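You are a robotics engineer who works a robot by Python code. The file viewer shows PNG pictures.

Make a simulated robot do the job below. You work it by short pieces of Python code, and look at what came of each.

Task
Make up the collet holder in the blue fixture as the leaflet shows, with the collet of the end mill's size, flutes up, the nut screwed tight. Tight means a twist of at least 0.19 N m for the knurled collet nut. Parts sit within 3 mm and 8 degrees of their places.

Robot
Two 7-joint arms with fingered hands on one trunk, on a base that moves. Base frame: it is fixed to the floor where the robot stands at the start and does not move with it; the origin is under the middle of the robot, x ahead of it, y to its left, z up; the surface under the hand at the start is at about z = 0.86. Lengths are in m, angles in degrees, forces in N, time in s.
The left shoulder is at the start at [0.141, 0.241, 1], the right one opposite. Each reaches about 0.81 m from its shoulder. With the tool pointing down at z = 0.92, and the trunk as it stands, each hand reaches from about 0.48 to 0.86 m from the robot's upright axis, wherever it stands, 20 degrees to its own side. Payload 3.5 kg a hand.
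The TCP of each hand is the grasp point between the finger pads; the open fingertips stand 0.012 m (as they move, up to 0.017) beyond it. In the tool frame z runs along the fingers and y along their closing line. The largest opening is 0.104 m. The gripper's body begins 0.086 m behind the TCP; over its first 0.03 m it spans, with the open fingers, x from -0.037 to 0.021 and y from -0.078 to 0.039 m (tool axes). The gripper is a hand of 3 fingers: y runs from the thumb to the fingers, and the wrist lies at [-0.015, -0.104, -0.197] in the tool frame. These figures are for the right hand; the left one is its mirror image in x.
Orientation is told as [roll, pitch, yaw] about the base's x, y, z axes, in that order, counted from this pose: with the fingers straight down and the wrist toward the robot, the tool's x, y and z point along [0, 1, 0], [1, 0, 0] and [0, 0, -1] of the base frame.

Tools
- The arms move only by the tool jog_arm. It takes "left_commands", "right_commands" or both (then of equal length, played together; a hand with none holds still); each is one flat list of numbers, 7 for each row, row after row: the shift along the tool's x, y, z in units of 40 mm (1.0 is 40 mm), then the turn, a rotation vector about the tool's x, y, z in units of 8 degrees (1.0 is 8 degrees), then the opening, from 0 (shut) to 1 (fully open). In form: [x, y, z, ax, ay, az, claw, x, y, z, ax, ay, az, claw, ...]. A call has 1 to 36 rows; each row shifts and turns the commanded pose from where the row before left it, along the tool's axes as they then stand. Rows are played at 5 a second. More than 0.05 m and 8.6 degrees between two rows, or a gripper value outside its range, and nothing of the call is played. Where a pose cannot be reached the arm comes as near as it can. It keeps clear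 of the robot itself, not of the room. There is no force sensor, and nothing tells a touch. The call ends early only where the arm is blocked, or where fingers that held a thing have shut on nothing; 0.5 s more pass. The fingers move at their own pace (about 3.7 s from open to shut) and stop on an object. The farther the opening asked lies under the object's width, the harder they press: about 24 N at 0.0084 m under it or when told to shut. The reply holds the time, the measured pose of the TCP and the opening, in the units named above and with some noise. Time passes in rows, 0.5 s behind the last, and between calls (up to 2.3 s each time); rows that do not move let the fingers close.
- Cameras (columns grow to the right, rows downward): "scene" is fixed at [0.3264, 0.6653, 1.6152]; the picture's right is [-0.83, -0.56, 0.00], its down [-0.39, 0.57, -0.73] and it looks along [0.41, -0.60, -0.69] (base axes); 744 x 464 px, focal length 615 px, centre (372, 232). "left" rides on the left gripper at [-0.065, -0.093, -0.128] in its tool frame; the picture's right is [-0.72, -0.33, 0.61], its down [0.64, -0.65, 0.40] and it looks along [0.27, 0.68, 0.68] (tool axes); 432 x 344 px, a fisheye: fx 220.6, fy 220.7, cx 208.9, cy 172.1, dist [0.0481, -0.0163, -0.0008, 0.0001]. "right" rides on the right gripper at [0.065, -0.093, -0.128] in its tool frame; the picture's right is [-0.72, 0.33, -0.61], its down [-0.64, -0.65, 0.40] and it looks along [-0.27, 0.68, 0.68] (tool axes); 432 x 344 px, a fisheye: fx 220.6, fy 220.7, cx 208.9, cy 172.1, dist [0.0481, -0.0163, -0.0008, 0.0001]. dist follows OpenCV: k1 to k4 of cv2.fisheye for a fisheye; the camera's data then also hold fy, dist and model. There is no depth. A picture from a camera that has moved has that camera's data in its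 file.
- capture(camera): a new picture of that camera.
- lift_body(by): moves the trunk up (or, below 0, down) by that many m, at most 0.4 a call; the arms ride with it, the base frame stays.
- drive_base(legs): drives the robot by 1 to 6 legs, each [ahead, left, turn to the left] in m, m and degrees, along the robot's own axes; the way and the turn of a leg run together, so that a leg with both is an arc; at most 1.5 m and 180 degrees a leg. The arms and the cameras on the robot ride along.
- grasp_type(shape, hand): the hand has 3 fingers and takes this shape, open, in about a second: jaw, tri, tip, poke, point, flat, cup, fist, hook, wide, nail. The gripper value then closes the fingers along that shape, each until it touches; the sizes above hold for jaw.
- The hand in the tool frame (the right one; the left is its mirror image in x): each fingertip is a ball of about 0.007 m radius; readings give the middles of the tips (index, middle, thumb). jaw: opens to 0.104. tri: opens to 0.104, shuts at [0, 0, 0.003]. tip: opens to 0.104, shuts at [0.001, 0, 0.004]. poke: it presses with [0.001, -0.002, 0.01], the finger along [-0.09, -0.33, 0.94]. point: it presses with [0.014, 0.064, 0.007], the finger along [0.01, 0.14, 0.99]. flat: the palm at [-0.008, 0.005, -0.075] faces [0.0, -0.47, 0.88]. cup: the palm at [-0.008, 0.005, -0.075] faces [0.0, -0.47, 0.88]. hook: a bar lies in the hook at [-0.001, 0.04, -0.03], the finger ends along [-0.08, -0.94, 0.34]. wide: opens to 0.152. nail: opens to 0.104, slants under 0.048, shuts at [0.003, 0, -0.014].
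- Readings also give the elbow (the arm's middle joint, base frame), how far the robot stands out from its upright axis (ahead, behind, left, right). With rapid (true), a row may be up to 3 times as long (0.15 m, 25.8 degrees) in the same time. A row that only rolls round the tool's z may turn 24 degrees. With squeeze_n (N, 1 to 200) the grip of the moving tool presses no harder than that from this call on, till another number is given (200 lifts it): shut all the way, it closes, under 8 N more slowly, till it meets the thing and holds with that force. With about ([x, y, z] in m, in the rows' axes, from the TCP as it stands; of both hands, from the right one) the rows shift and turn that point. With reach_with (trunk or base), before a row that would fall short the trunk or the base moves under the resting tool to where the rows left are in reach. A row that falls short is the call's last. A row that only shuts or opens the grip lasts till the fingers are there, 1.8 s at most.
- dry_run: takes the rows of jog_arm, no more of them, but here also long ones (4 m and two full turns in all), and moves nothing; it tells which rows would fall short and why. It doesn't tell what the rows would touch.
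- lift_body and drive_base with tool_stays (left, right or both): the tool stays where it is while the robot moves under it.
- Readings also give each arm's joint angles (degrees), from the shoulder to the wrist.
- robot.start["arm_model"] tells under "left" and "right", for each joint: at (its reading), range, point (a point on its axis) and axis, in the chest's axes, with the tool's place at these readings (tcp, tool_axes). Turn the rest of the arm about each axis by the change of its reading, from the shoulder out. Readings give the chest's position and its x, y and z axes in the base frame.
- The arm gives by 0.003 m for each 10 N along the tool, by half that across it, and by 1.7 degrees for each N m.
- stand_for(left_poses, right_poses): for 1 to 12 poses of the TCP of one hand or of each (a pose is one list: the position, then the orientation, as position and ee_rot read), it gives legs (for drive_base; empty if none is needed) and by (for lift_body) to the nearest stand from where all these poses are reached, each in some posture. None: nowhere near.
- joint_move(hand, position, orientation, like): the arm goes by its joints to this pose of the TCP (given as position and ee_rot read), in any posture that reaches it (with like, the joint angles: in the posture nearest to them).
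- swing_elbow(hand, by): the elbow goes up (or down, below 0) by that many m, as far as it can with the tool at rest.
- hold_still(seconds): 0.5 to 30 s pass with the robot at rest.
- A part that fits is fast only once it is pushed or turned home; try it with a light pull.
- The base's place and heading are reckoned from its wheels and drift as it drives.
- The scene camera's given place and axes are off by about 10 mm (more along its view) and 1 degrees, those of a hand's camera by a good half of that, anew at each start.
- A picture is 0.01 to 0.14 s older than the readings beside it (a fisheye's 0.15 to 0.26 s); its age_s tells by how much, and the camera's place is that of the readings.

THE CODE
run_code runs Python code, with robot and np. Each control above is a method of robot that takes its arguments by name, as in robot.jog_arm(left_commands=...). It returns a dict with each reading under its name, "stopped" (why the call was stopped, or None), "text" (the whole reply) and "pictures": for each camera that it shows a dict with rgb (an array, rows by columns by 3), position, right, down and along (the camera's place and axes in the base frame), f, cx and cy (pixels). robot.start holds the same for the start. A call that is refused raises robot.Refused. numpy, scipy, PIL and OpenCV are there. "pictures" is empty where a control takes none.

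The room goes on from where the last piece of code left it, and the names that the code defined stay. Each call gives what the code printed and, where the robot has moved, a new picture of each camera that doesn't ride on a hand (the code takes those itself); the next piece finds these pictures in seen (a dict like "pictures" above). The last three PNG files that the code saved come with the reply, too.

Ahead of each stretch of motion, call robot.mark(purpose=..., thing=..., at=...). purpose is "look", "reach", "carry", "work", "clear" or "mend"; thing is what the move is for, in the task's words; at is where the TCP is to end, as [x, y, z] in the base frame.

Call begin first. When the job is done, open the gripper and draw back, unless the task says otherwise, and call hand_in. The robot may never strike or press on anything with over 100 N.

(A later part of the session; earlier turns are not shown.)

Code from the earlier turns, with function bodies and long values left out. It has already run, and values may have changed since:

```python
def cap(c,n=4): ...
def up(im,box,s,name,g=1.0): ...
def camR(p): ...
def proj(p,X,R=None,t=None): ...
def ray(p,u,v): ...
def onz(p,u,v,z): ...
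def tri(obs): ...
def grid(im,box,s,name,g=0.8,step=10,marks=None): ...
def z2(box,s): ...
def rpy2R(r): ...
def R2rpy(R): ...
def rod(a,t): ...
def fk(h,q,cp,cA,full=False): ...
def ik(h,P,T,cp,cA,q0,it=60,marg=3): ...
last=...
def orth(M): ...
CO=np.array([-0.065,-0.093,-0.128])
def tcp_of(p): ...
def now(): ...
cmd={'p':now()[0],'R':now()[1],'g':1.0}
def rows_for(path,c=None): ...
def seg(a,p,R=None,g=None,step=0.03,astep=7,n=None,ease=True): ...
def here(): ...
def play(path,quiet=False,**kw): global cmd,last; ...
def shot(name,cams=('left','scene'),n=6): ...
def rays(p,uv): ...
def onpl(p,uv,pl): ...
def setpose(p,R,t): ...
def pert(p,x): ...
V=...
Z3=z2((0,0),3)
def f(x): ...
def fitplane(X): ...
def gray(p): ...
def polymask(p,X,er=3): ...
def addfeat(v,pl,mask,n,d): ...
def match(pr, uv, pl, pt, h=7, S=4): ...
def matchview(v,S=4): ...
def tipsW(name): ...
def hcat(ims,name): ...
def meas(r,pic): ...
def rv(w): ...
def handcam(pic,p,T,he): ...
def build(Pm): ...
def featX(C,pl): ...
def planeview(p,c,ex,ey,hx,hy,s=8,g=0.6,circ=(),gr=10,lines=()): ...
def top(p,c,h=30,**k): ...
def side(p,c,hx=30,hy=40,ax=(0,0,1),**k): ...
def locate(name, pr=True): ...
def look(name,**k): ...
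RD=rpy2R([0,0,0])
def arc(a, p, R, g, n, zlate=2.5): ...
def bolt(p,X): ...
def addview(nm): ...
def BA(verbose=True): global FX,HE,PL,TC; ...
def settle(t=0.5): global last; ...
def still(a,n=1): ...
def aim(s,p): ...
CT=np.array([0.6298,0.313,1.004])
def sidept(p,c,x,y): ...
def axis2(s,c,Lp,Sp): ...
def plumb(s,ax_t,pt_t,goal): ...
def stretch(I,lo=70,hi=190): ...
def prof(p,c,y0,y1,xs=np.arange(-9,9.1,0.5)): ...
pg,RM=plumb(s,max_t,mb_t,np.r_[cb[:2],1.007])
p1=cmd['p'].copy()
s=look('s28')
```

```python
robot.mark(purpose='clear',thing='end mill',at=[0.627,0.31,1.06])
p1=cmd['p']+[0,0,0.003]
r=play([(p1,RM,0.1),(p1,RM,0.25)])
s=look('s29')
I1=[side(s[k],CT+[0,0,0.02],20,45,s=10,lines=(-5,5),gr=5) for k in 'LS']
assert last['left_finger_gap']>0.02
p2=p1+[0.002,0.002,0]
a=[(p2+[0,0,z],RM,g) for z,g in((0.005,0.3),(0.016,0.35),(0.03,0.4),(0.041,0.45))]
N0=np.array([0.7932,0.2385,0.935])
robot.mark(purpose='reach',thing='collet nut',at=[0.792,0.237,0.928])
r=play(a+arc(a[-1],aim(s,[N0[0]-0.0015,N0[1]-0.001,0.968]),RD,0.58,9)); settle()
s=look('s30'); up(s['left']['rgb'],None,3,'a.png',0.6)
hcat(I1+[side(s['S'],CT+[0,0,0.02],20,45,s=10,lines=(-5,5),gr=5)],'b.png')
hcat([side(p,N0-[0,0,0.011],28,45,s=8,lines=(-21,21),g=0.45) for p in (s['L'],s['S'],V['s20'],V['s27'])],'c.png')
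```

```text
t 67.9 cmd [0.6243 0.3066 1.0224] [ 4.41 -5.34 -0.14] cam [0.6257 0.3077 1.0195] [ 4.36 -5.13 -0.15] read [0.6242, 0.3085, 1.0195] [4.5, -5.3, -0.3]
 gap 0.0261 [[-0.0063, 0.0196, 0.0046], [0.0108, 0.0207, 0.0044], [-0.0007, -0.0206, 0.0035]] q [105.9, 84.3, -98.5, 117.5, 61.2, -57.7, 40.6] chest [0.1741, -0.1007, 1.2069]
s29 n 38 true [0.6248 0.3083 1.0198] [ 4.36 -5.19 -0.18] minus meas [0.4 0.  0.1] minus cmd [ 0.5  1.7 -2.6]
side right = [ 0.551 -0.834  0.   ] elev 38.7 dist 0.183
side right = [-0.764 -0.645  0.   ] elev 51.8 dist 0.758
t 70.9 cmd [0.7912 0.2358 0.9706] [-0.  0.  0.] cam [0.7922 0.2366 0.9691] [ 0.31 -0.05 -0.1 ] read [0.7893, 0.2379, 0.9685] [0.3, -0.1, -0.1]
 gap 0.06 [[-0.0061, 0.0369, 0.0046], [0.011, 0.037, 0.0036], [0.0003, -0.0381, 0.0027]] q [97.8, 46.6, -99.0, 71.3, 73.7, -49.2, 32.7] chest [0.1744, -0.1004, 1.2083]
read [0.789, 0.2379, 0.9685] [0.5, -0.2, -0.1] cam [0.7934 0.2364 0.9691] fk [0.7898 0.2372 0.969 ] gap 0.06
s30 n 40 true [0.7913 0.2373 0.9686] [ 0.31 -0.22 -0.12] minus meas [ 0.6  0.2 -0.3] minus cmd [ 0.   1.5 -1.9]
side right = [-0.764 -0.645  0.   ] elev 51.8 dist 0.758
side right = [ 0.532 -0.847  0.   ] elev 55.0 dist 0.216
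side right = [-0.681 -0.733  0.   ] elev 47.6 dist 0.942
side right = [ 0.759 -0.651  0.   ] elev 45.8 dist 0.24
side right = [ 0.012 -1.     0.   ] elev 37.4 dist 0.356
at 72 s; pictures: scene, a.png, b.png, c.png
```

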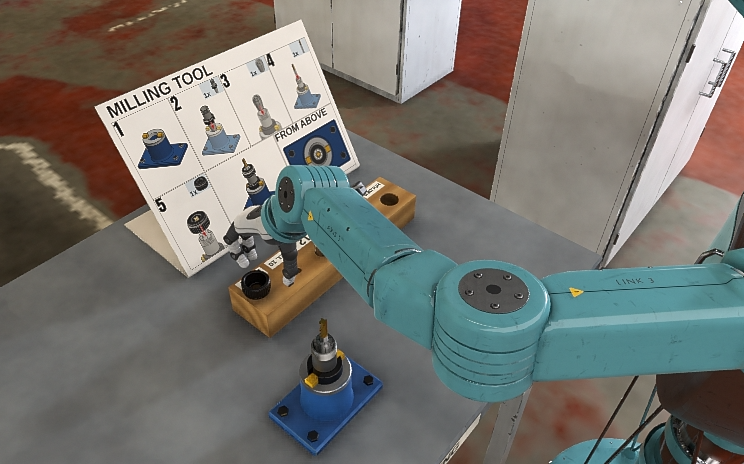

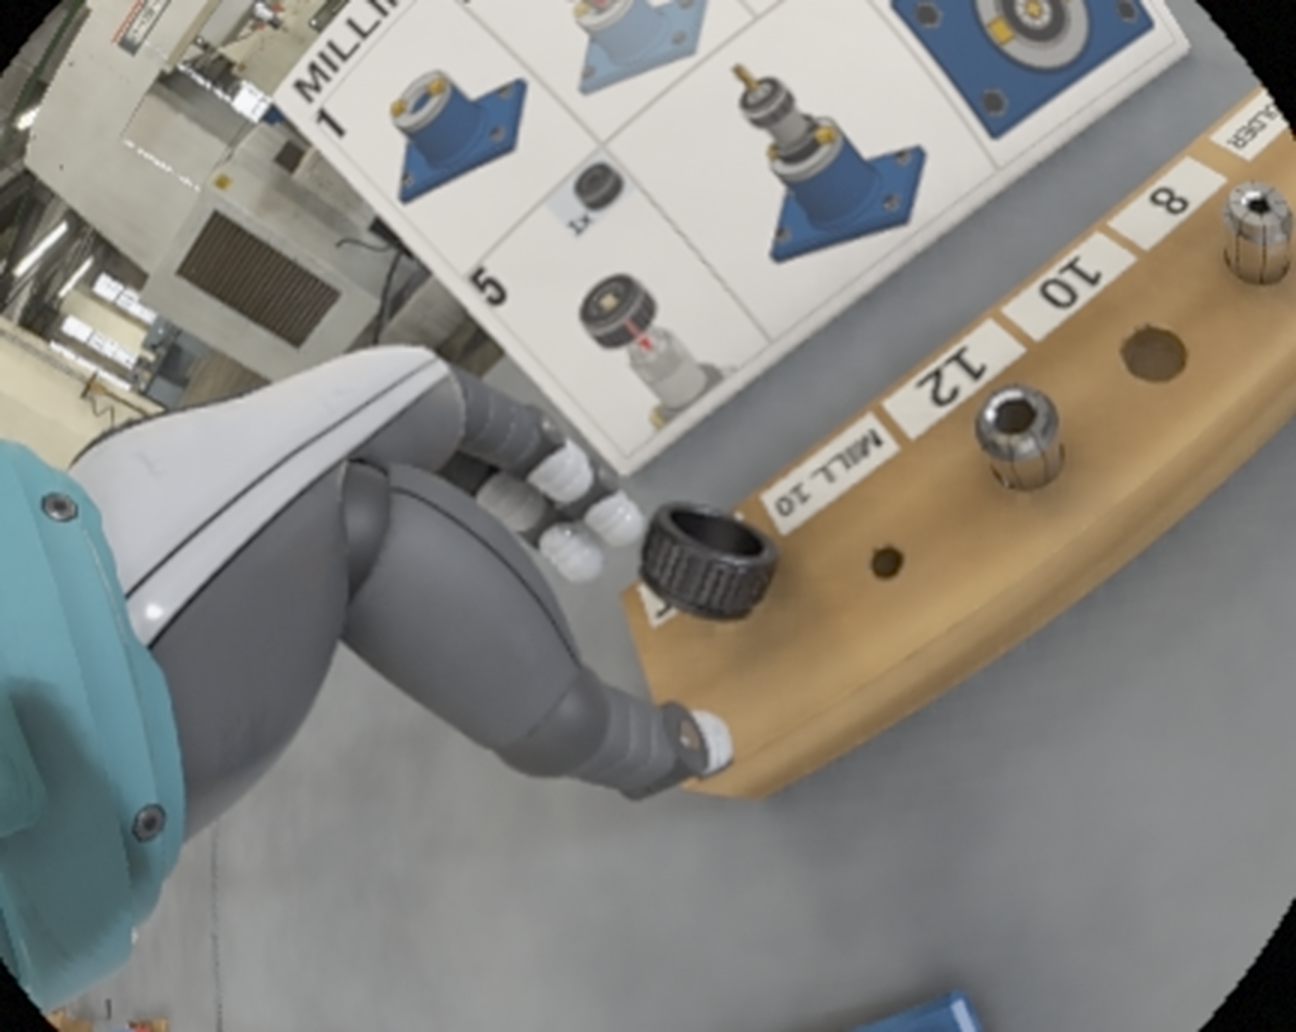

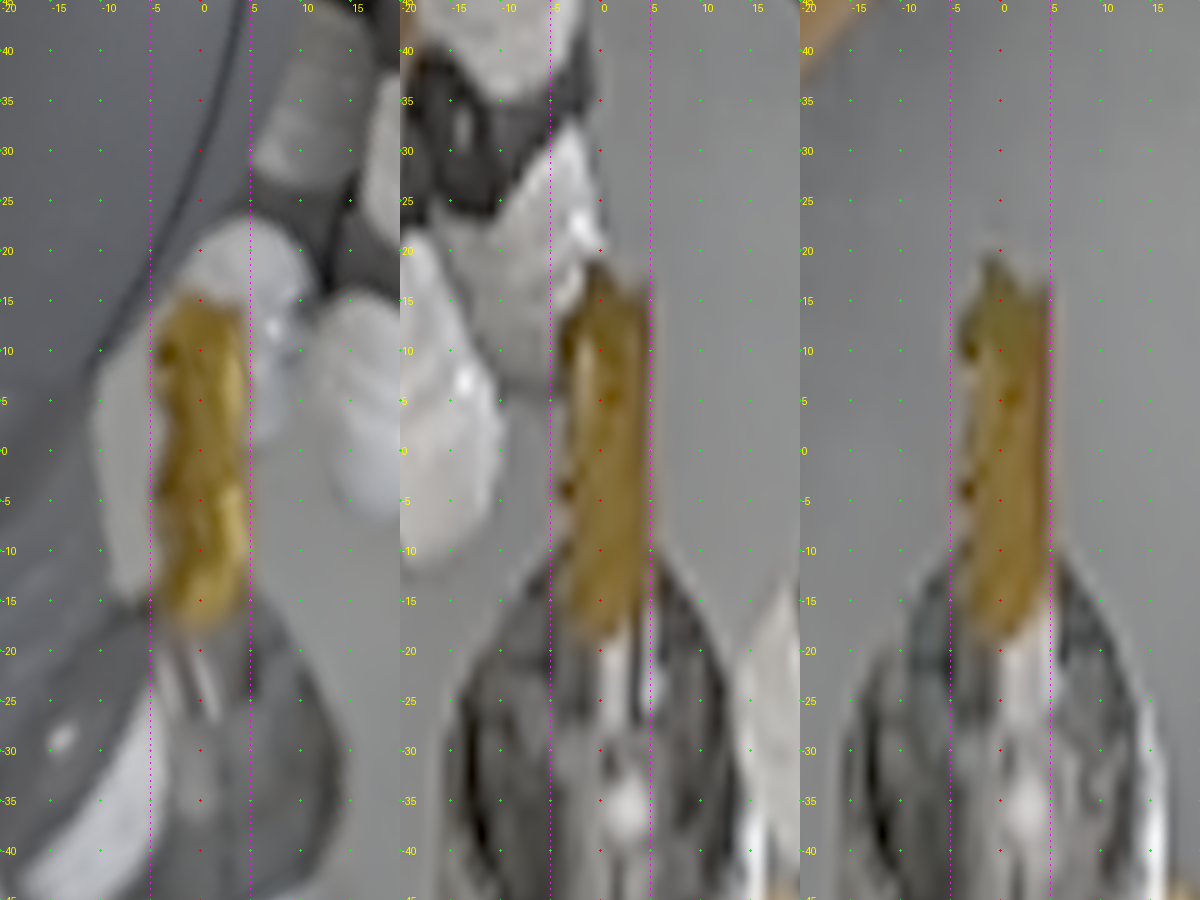

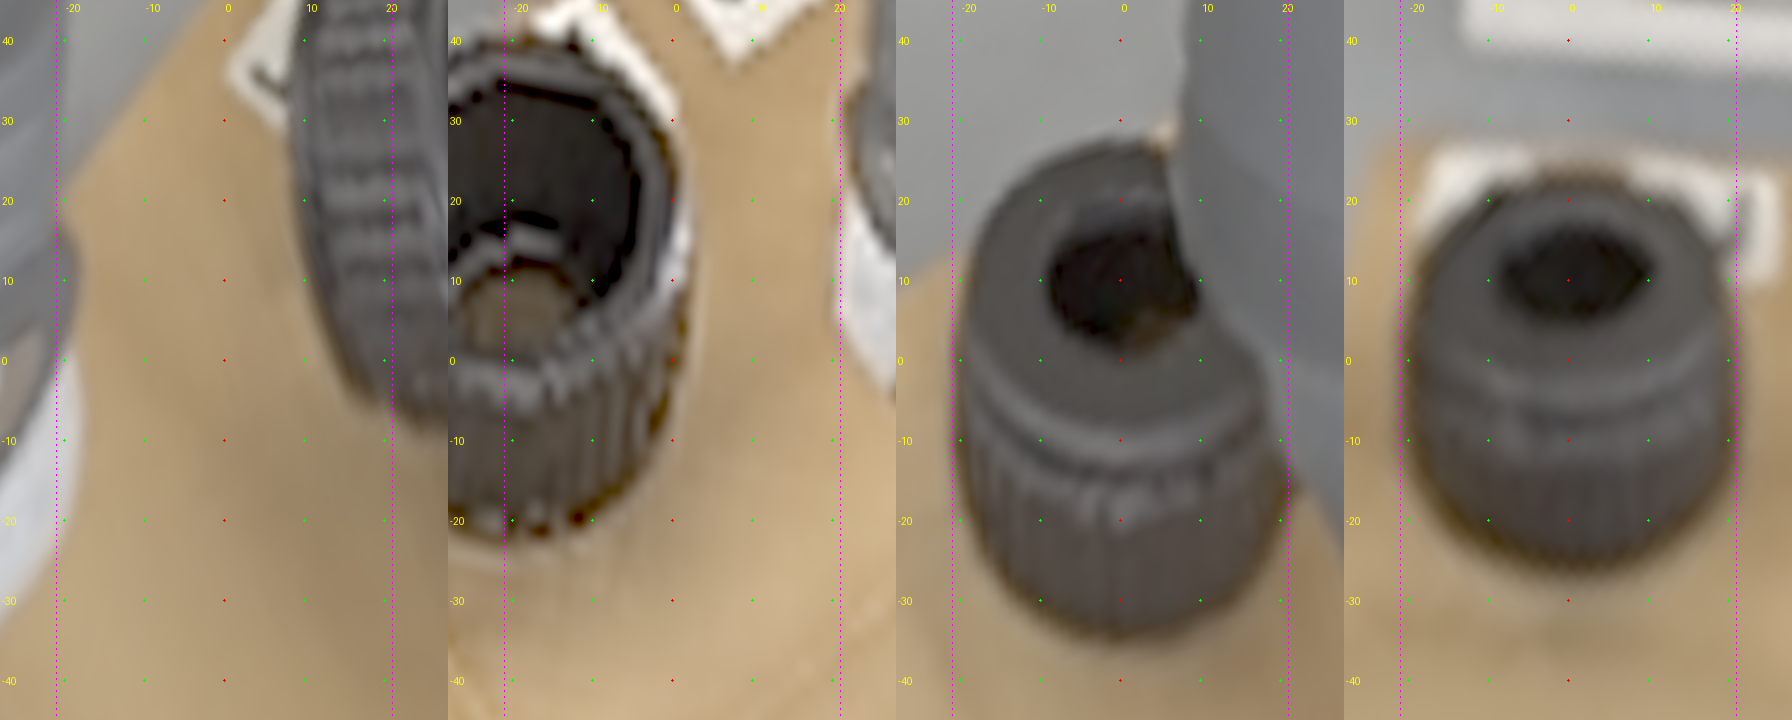

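```python
print([np.round(q[0],3).tolist() for q in arc(a[-1],cmd['p'],RD,0.58,9)])
settle(3)
s=look('s31'); up(s['left']['rgb'],None,3,'a.png',0.6); up(s['scene']['rgb'],(200,230,330,350),8,'b.png',0.6)
```

```text
[[0.632, 0.306, 1.063], [0.647, 0.299, 1.063], [0.669, 0.29, 1.062], [0.695, 0.278, 1.059], [0.722, 0.266, 1.051], [0.748, 0.255, 1.036], [0.77, 0.245, 1.012], [0.786, 0.238, 0.986], [0.791, 0.236, 0.971]]
read [0.789, 0.238, 0.9686] [0.5, -0.2, -0.1] cam [0.7934 0.2364 0.9691] fk [0.7895 0.2374 0.9688] gap 0.06
s31 n 40 true [0.7913 0.2373 0.9687] [ 0.32 -0.23 -0.1 ] minus meas [ 0.6  0.1 -0.2] minus cmd [ 0.   1.5 -1.9]
at 75 s; pictures: scene, a.png, b.png
```

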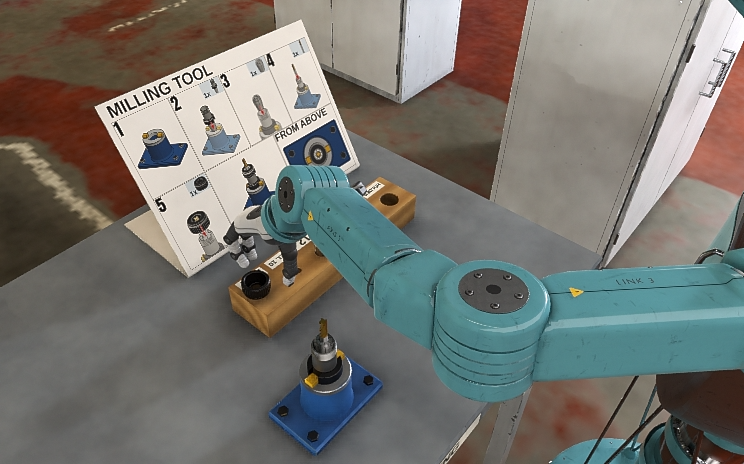

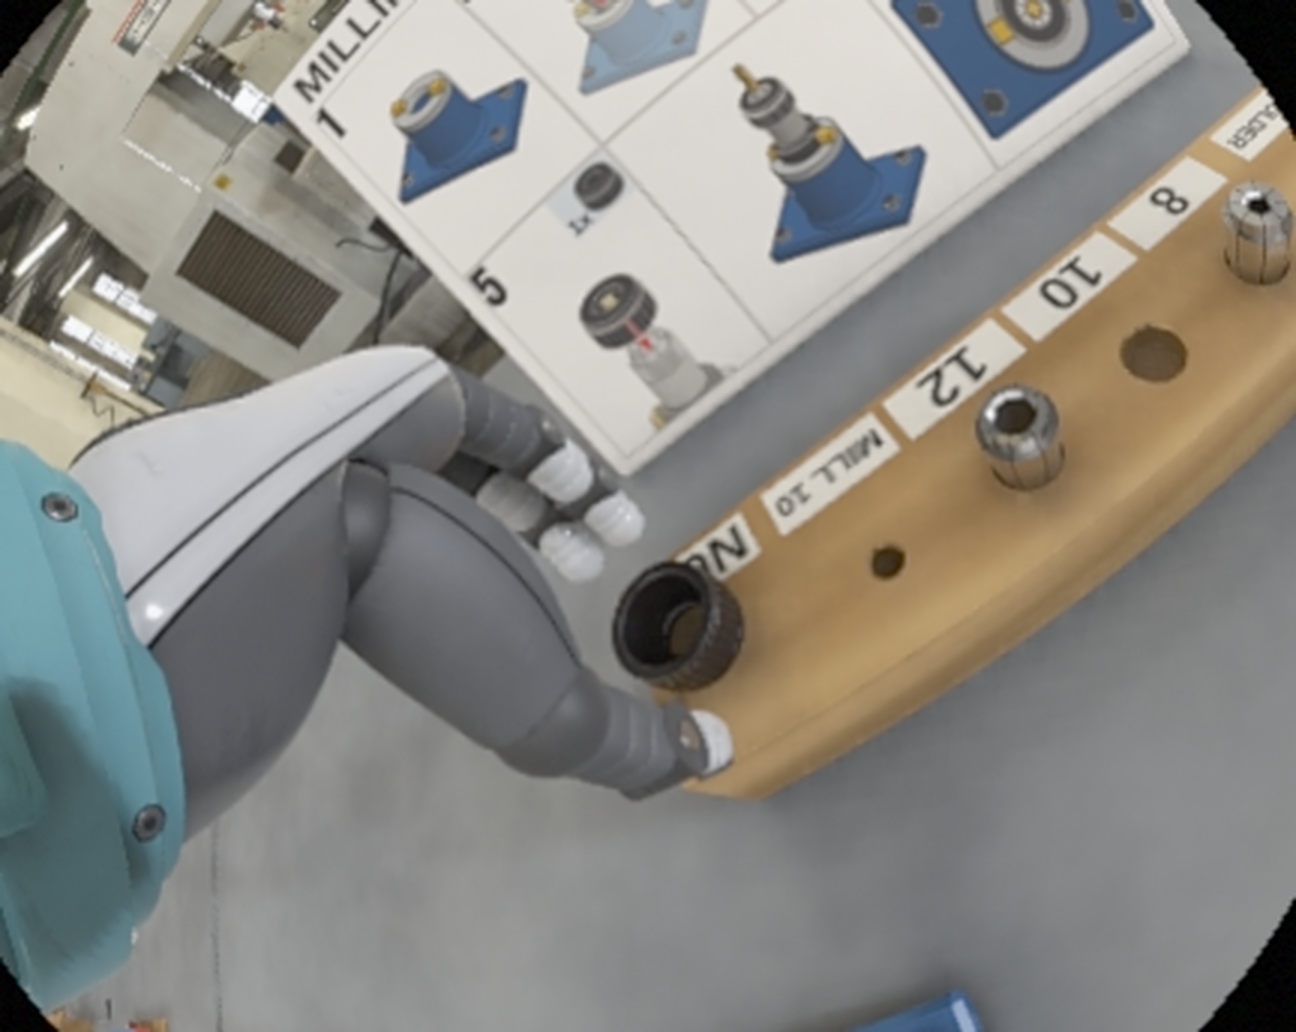

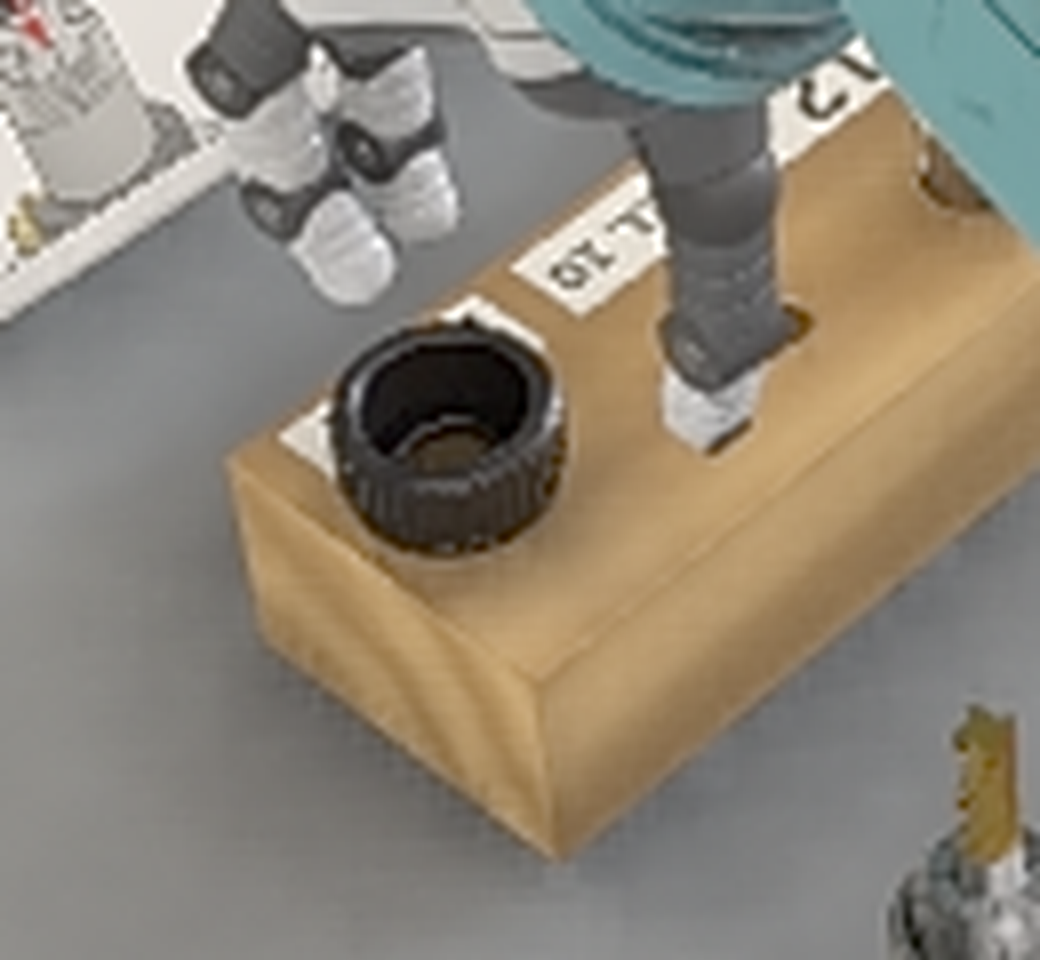

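```python
N1,res=tri([(s['L'],*Z3(664,617)),(s['S'],*z2((200,230),8)(447,405))]); print(N1,res)
N1[2]=0.935
hcat([top(s[k],N1,30,s=10,circ=(16,21),g=0.45) for k in 'LS'],'a.png')
hcat([side(s[k],N1-[0,0,0.011],28,50,s=9,lines=(-21,21),g=0.45) for k in 'LS'],'b.png')
def segd(a,b,c,d):
    A=np.linspace(a,b,25);B=np.linspace(c,d,25); return np.linalg.norm(A[:,None]-B[None],axis=2).min()
def check(path,q=None):
    q=last['left_joint angles'] if q is None else q
    for p,R,g in path:
        q,e=ik('left',p,R,last['chest position'],last['chest axes'],q,marg=1)
        _,_,pts,_=fk('left',q,last['chest position'],last['chest axes'],True); el,wr=pts[3],pts[5]
        A,B=np.r_[CT[:2],0.9],np.r_[CT[:2],1.036]; cam=p+R@(CO+HE[:3]); palm=p+R@[0.008,0,-0.08]
        print(p.round(3),R2rpy(R).round(),'e',round(e,4),'q',q.round(),'forearm',round(segd(el,wr,A,B),3),'hand',round(segd(wr,palm,A,B),3),'cam',cam.round(3),'wr',wr.round(2),'elz',el[2].round(2))
    return q
Ra=rpy2R([33,0,0]);Rb=rpy2R([-57,0,10]);Rc=rpy2R([52,0,10]);Rd=rpy2R([-38,0,70])
check([(N1+[0,-0.02,0.02],Ra,0),(N1+[0,-0.004,-0.006],Ra,0),(np.array([0.72,0.15,0.98]),RD,0),(np.array([0.63,0.06,0.92]),rpy2R([-40,0,10]),0),(np.array([0.63,0.06,0.884]),Rb,0),(np.array([0.63,0.06,0.884]),rpy2R([0,0,10]),0),(np.array([0.63,0.06,0.882]),Rc,0),(np.array([0.63,0.15,1.05]),rpy2R([0,0,40]),0),(np.array([0.63,0.313,1.07]),Rd,0),(np.array([0.63,0.313,1.0]),Rd,0),(np.array([0.63,0.313,1.0]),rpy2R([-38,0,20]),0),(np.array([0.63,0.313,1.0]),rpy2R([-38,0,-20]),0)])
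```

```text
[0.81338894 0.24561012 0.9327777 ] [array([0.19, 0.24]), array([-0.13, -0.16])]
side right = [ 0.504 -0.864  0.   ] elev 50.7 dist 0.229
side right = [-0.659 -0.752  0.   ] elev 47.2 dist 0.949
[0.813 0.226 0.955] [33.  0.  0.] e 0.0 q [  99.   28. -111.   65.   50.  -64.   43.] forearm 0.18 hand 0.206 cam [0.711 0.099 1.032] wr [0.71 0.13 1.13] elz 1.21
[0.813 0.242 0.929] [33.  0.  0.] e 0.0 q [  97.   29. -112.   63.   48.  -61.   44.] forearm 0.158 hand 0.189 cam [0.711 0.115 1.006] wr [0.71 0.15 1.1 ] elz 1.19
[0.72 0.15 0.98] [0. 0. 0.] e 0.0 q [ 102.   50. -101.   98.   60.  -59.   59.] forearm 0.193 hand 0.174 cam [0.618 0.086 1.113] wr [0.62 0.17 1.18] elz 1.22
[0.63 0.06 0.92] [-40.   0.  10.] e 0.0 q [ 75.  63. -93. 119.  26. -35. 111.] forearm 0.185 hand 0.178 cam [0.523 0.078 1.064] wr [0.5  0.18 1.06] elz 1.14
[0.63  0.06  0.884] [-57.   0.  10.] e 0.0 q [ 49.  62. -76. 109.   1. -12. 131.] forearm 0.166 hand 0.158 cam [0.516 0.118 1.011] wr [0.5  0.21 0.98] elz 1.09
[0.63  0.06  0.884] [ 0.  0. 10.] e 0.0 q [  92.   39. -109.  114.   38.  -74.  100.] forearm 0.211 hand 0.245 cam [ 0.54  -0.021  1.017] wr [0.52 0.06 1.08] elz 1.18
[0.63  0.06  0.882] [52.  0. 10.] e 0.0001 q [  92.    2. -122.   83.   52. -107.   80.] forearm 0.264 hand 0.31 cam [ 0.554 -0.1    0.914] wr [ 0.55 -0.1   1.02] elz 1.17
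[0.63 0.15 1.05] [ 0.  0. 40.] e 0.0 q [ 109.   48.  -96.  117.   63. -100.  106.] forearm 0.278 hand 0.183 cam [0.593 0.035 1.183] wr [0.54 0.09 1.25] elz 1.25
[0.63  0.313 1.07 ] [-38.   0.  70.] e 0.0 q [104.  84. -95. 130.  42. -80. 133.] forearm 0.247 hand 0.107 cam [0.565 0.227 1.215] wr [0.47 0.26 1.22] elz 1.21
[0.63  0.313 1.   ] [-38.   0.  70.] e 0.0002 q [  96.   83. -102.  128.   30.  -73.  142.] forearm 0.202 hand 0.06 cam [0.565 0.227 1.145] wr [0.47 0.26 1.15] elz 1.2
[0.63  0.313 1.   ] [-38.   0.  20.] e 0.0001 q [ 94.  92. -98. 106.  95. -28.  42.] forearm 0.202 hand 0.06 cam [0.523 0.308 1.145] wr [0.49 0.4  1.15] elz 1.2
[0.63  0.313 1.   ] [-38.   0. -20.] e 0.0 q [ 93.  74. -97.  69. 144. -64. -29.] forearm 0.202 hand 0.06 cam [0.544 0.378 1.145] wr [0.58 0.47 1.15] elz 1.19
at 75 s; pictures: a.png, b.png
```

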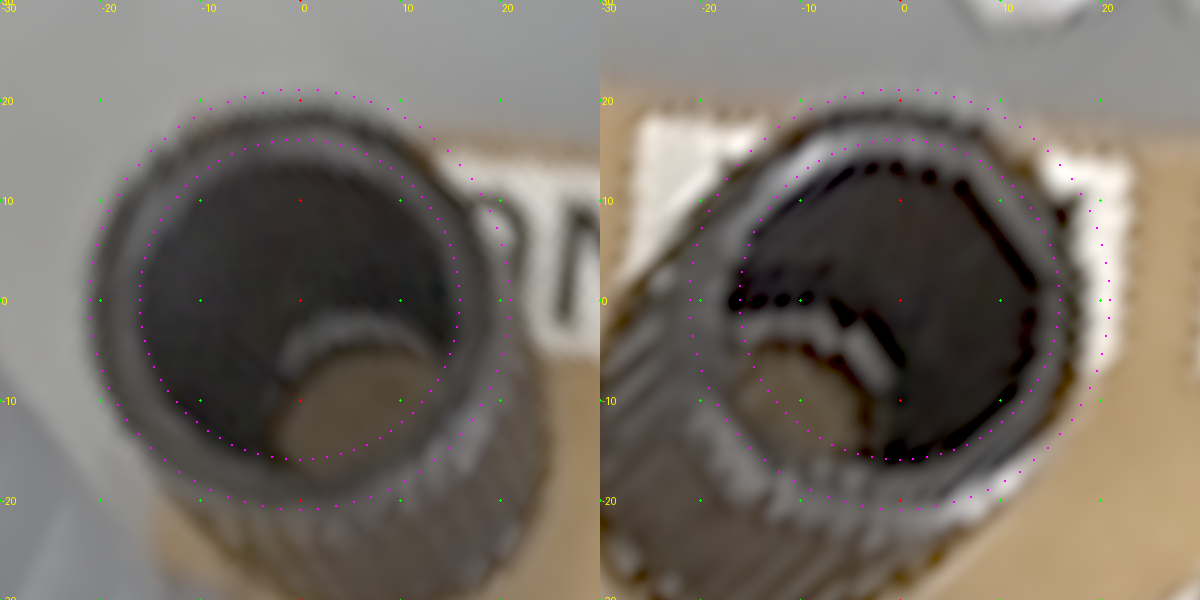

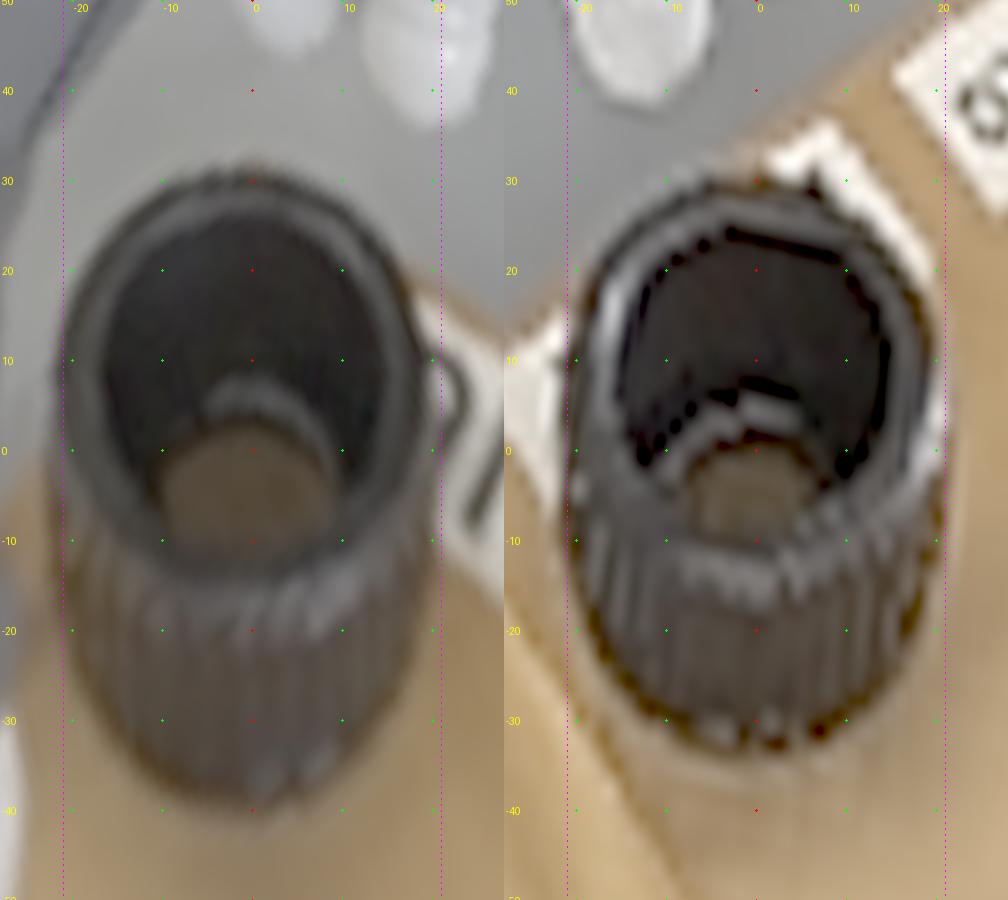

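```python
N1=np.array([0.8129,0.2465,0.934])
robot.mark(purpose='mend',thing='collet nut',at=[0.811,0.243,0.929])
pa=seg(here(),aim(s,[0.8114,0.2428,0.953]),Ra,0.58,n=9)
plan=pa+seg(pa[-1],[0.8114,0.2428,0.93],n=1)
plan+=seg(plan[-1],[0.8114,0.2428,0.96],n=1); plan+=seg(plan[-1],[0.63,0.06,0.93],Rb,n=8,ease=False); plan+=seg(plan[-1],[0.63,0.06,0.884],n=1); plan+=seg(plan[-1],[0.63,0.06,0.884],Rc,n=6,ease=False); plan+=seg(plan[-1],[0.63,0.313,1.07],Rd,n=6,ease=False); plan+=seg(plan[-1],[0.63,0.313,1.0],n=1)
print(robot.dry_run(left_commands=rows_for(plan)[0])['text'])
r=play(pa); settle(); s=look('s32'); up(s['left']['rgb'],None,3,'a.png',0.6)
hcat([side(s[k],N1-[0,0,0.0],50,55,s=7,lines=(-21,21),g=0.45) for k in 'LS'],'b.png')
```

```text
every row is in reach
left fingertips at the last pose, as now bent (base frame): [[0.649, 0.347, 0.999], [0.636, 0.352, 0.988], [0.618, 0.278, 0.995]]
t 76.8 cmd [0.8114 0.2413 0.9549] [33.  0.  0.] cam [0.8116 0.2416 0.9522] [32.86 -0.01 -0.09] read [0.8113, 0.2418, 0.9539] [32.9, 0.0, -0.2]
 gap 0.06 [[-0.0061, 0.0369, 0.0046], [0.011, 0.037, 0.0036], [0.0003, -0.0381, 0.0027]] q [99.6, 30.8, -111.6, 66.1, 49.4, -62.7, 42.7] chest [0.1744, -0.1004, 1.2082]
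read [0.8113, 0.2417, 0.954] [32.8, -0.1, -0.2] cam [0.8116 0.2415 0.9523] fk [0.8108 0.2424 0.9531] gap 0.06
s32 n 24 true [0.8117 0.2421 0.9524] [32.78  0.02 -0.35] minus meas [ 0.5  0.3 -0.7] minus cmd [ 0.3  0.9 -2.5]
side right = [ 0.78  -0.626  0.   ] elev 29.9 dist 0.192
side right = [-0.658 -0.753  0.   ] elev 46.8 dist 0.941
at 77 s; pictures: scene, a.png, b.png
```

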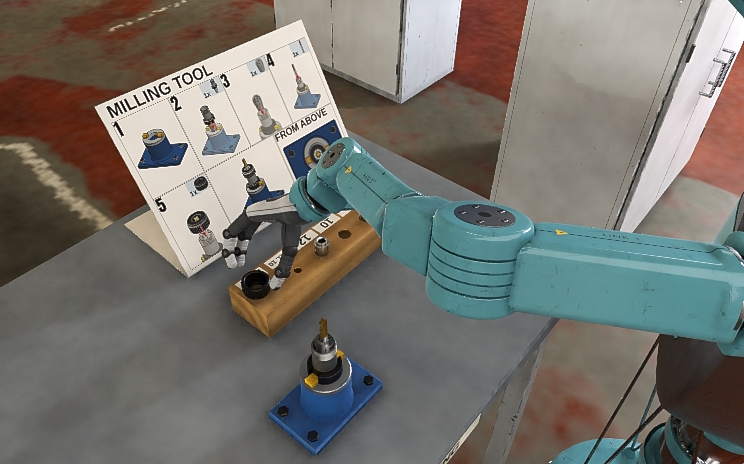

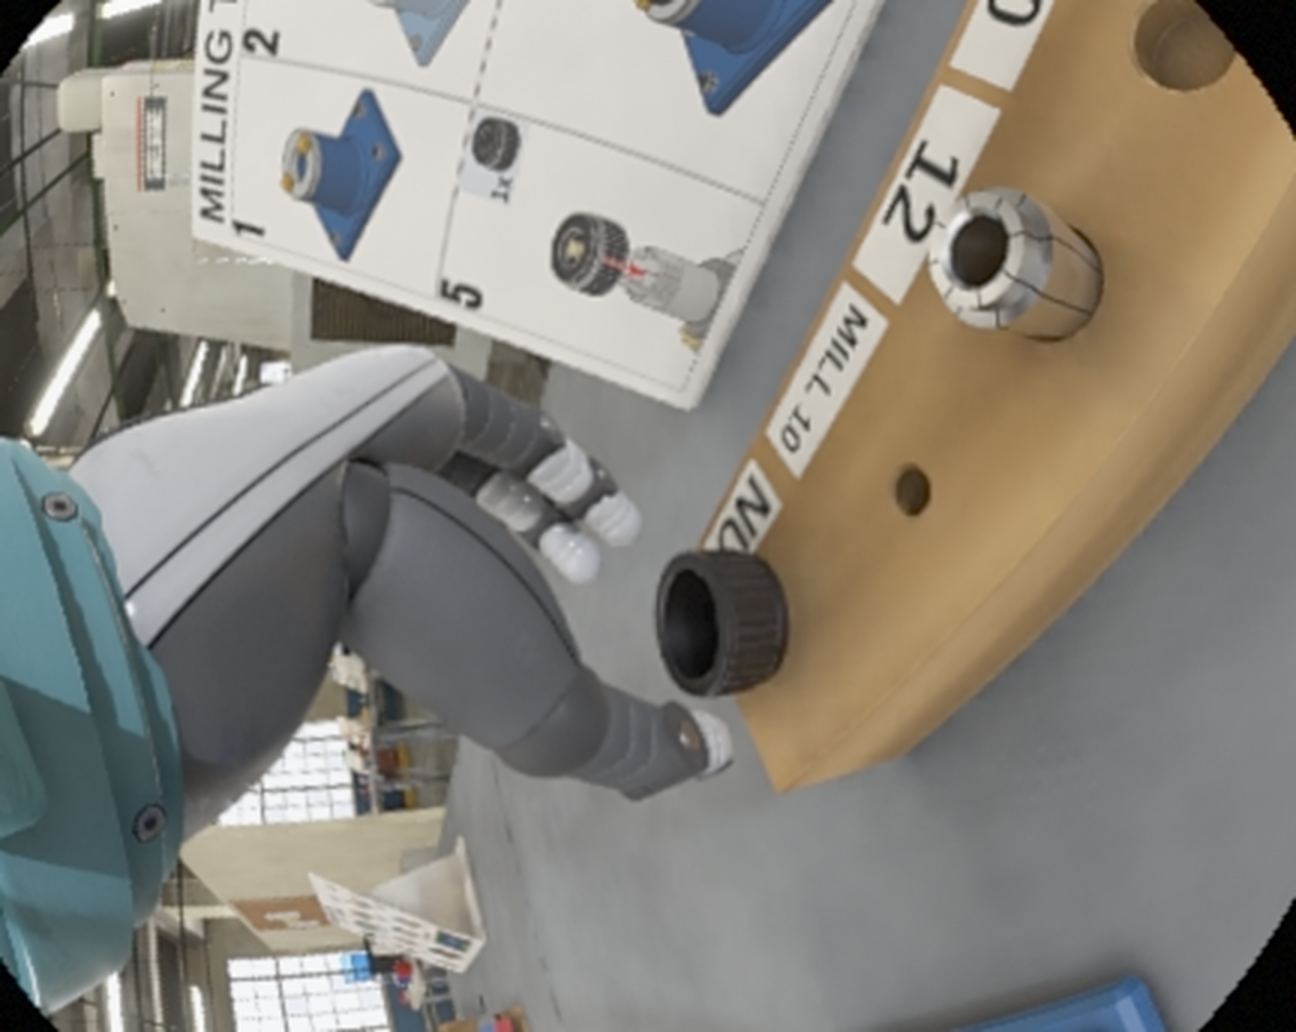

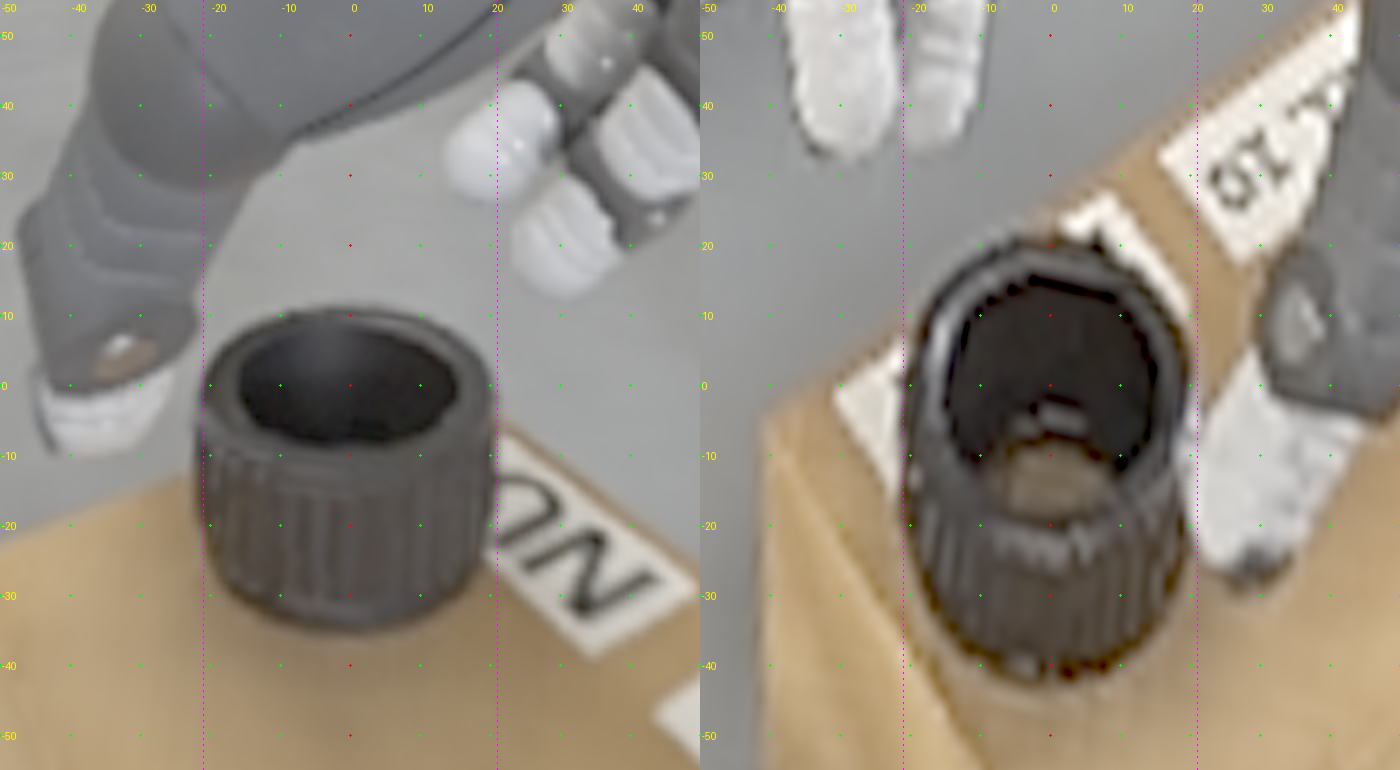

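```python
pg=aim(s,[0.8112,0.2430,0.9288])
r=play(seg(here(),pg,Ra,0.5,n=5)); settle(); s=look('s33')
hcat([side(s[k],N1-[0,0,0.0],50,50,s=8,lines=(-21,21),g=0.45) for k in 'LS'],'b.png')
print(s['p']+np.array(last['left_fingertips'])@s['T'].T)
```

```text
t 78.8 cmd [0.8109 0.2421 0.9313] [33.  0.  0.] cam [0.8119 0.2418 0.9295] [32.76 -0.17 -0.17] read [0.8098, 0.2425, 0.9291] [32.8, -0.1, -0.2]
 gap 0.0518 [[-0.006, 0.0331, 0.0043], [0.011, 0.033, 0.0039], [-0.001, -0.0338, 0.0029]] q [96.8, 30.2, -111.7, 64.6, 47.4, -61.0, 44.3] chest [0.1743, -0.1005, 1.2082]
read [0.8098, 0.2425, 0.9294] [32.8, -0.1, -0.2] cam [0.8119 0.2418 0.9297] fk [0.8105 0.2433 0.9302] gap 0.0516
s33 n 24 true [0.8109 0.243  0.929 ] [32.74 -0.02 -0.39] minus meas [ 0.2  0.4 -0.8] minus cmd [ 0.   0.8 -2.3]
side right = [ 0.775 -0.632  0.   ] elev 23.5 dist 0.182
side right = [-0.658 -0.753  0.   ] elev 46.8 dist 0.941
[[0.84399445 0.2400208  0.92212563]
 [0.84398649 0.25410393 0.93165639]
 [0.77711793 0.24392411 0.9259812 ]]
at 79 s; pictures: scene, b.png
```

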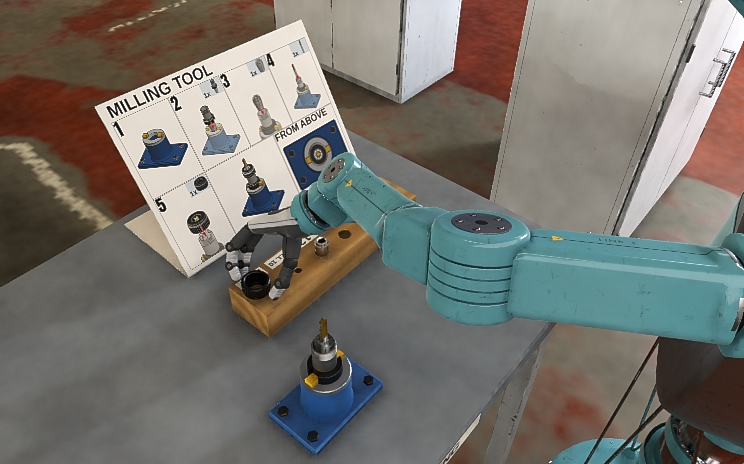

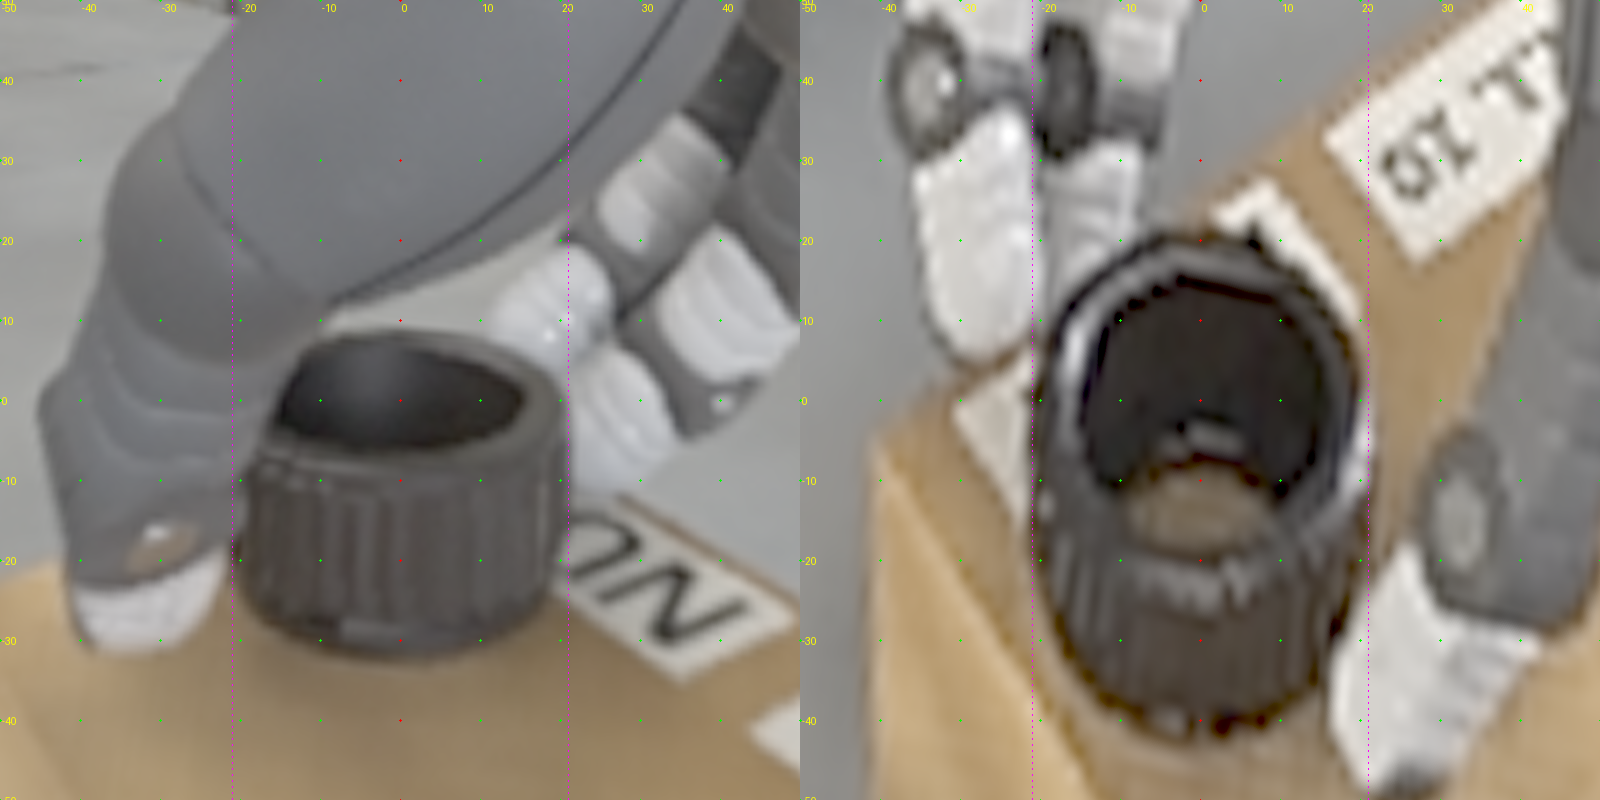

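```python
pg=cmd['p']+[0.0004,0.0006,-0.0023]
r=play([(pg,Ra,0.47),(pg,Ra,0.45),(pg,Ra,0.0)],squeeze_n=14); settle(1.0); s=look('s34')
hcat([side(s[k],N1-[0,0,0.0],50,50,s=8,lines=(-21,21),g=0.45) for k in 'LS'],'b.png')
print(s['p']+np.array(last['left_fingertips'])@s['T'].T)
```

```text
t 80.9 cmd [0.8113 0.2427 0.929 ] [33.  0.  0.] cam [0.8137 0.2433 0.9283] [32.67 -0.48 -0.15] read [0.8117, 0.2435, 0.9283] [32.8, -0.4, -0.2]
 gap 0.0369 [[-0.0064, 0.0253, 0.0047], [0.0113, 0.0253, 0.0041], [-0.0001, -0.0257, 0.0026]] q [96.6, 30.2, -111.6, 64.3, 47.0, -60.6, 44.5] chest [0.1742, -0.1006, 1.2082]
read [0.8119, 0.2435, 0.9284] [32.8, -0.5, -0.2] cam [0.8139 0.2433 0.9283] fk [0.8117 0.2431 0.9288] gap 0.0363
s34 n 24 true [0.8126 0.2438 0.9283] [32.75 -0.4  -0.37] minus meas [ 0.1  0.4 -0.2] minus cmd [ 1.3  1.  -0.7]
side right = [ 0.776 -0.63   0.   ] elev 23.3 dist 0.18
side right = [-0.658 -0.753  0.   ] elev 46.8 dist 0.941
[[0.8379023  0.24075714 0.92103838]
 [0.83792511 0.25531943 0.93111753]
 [0.78689507 0.24524696 0.92585539]]
at 82 s; pictures: scene, b.png
```

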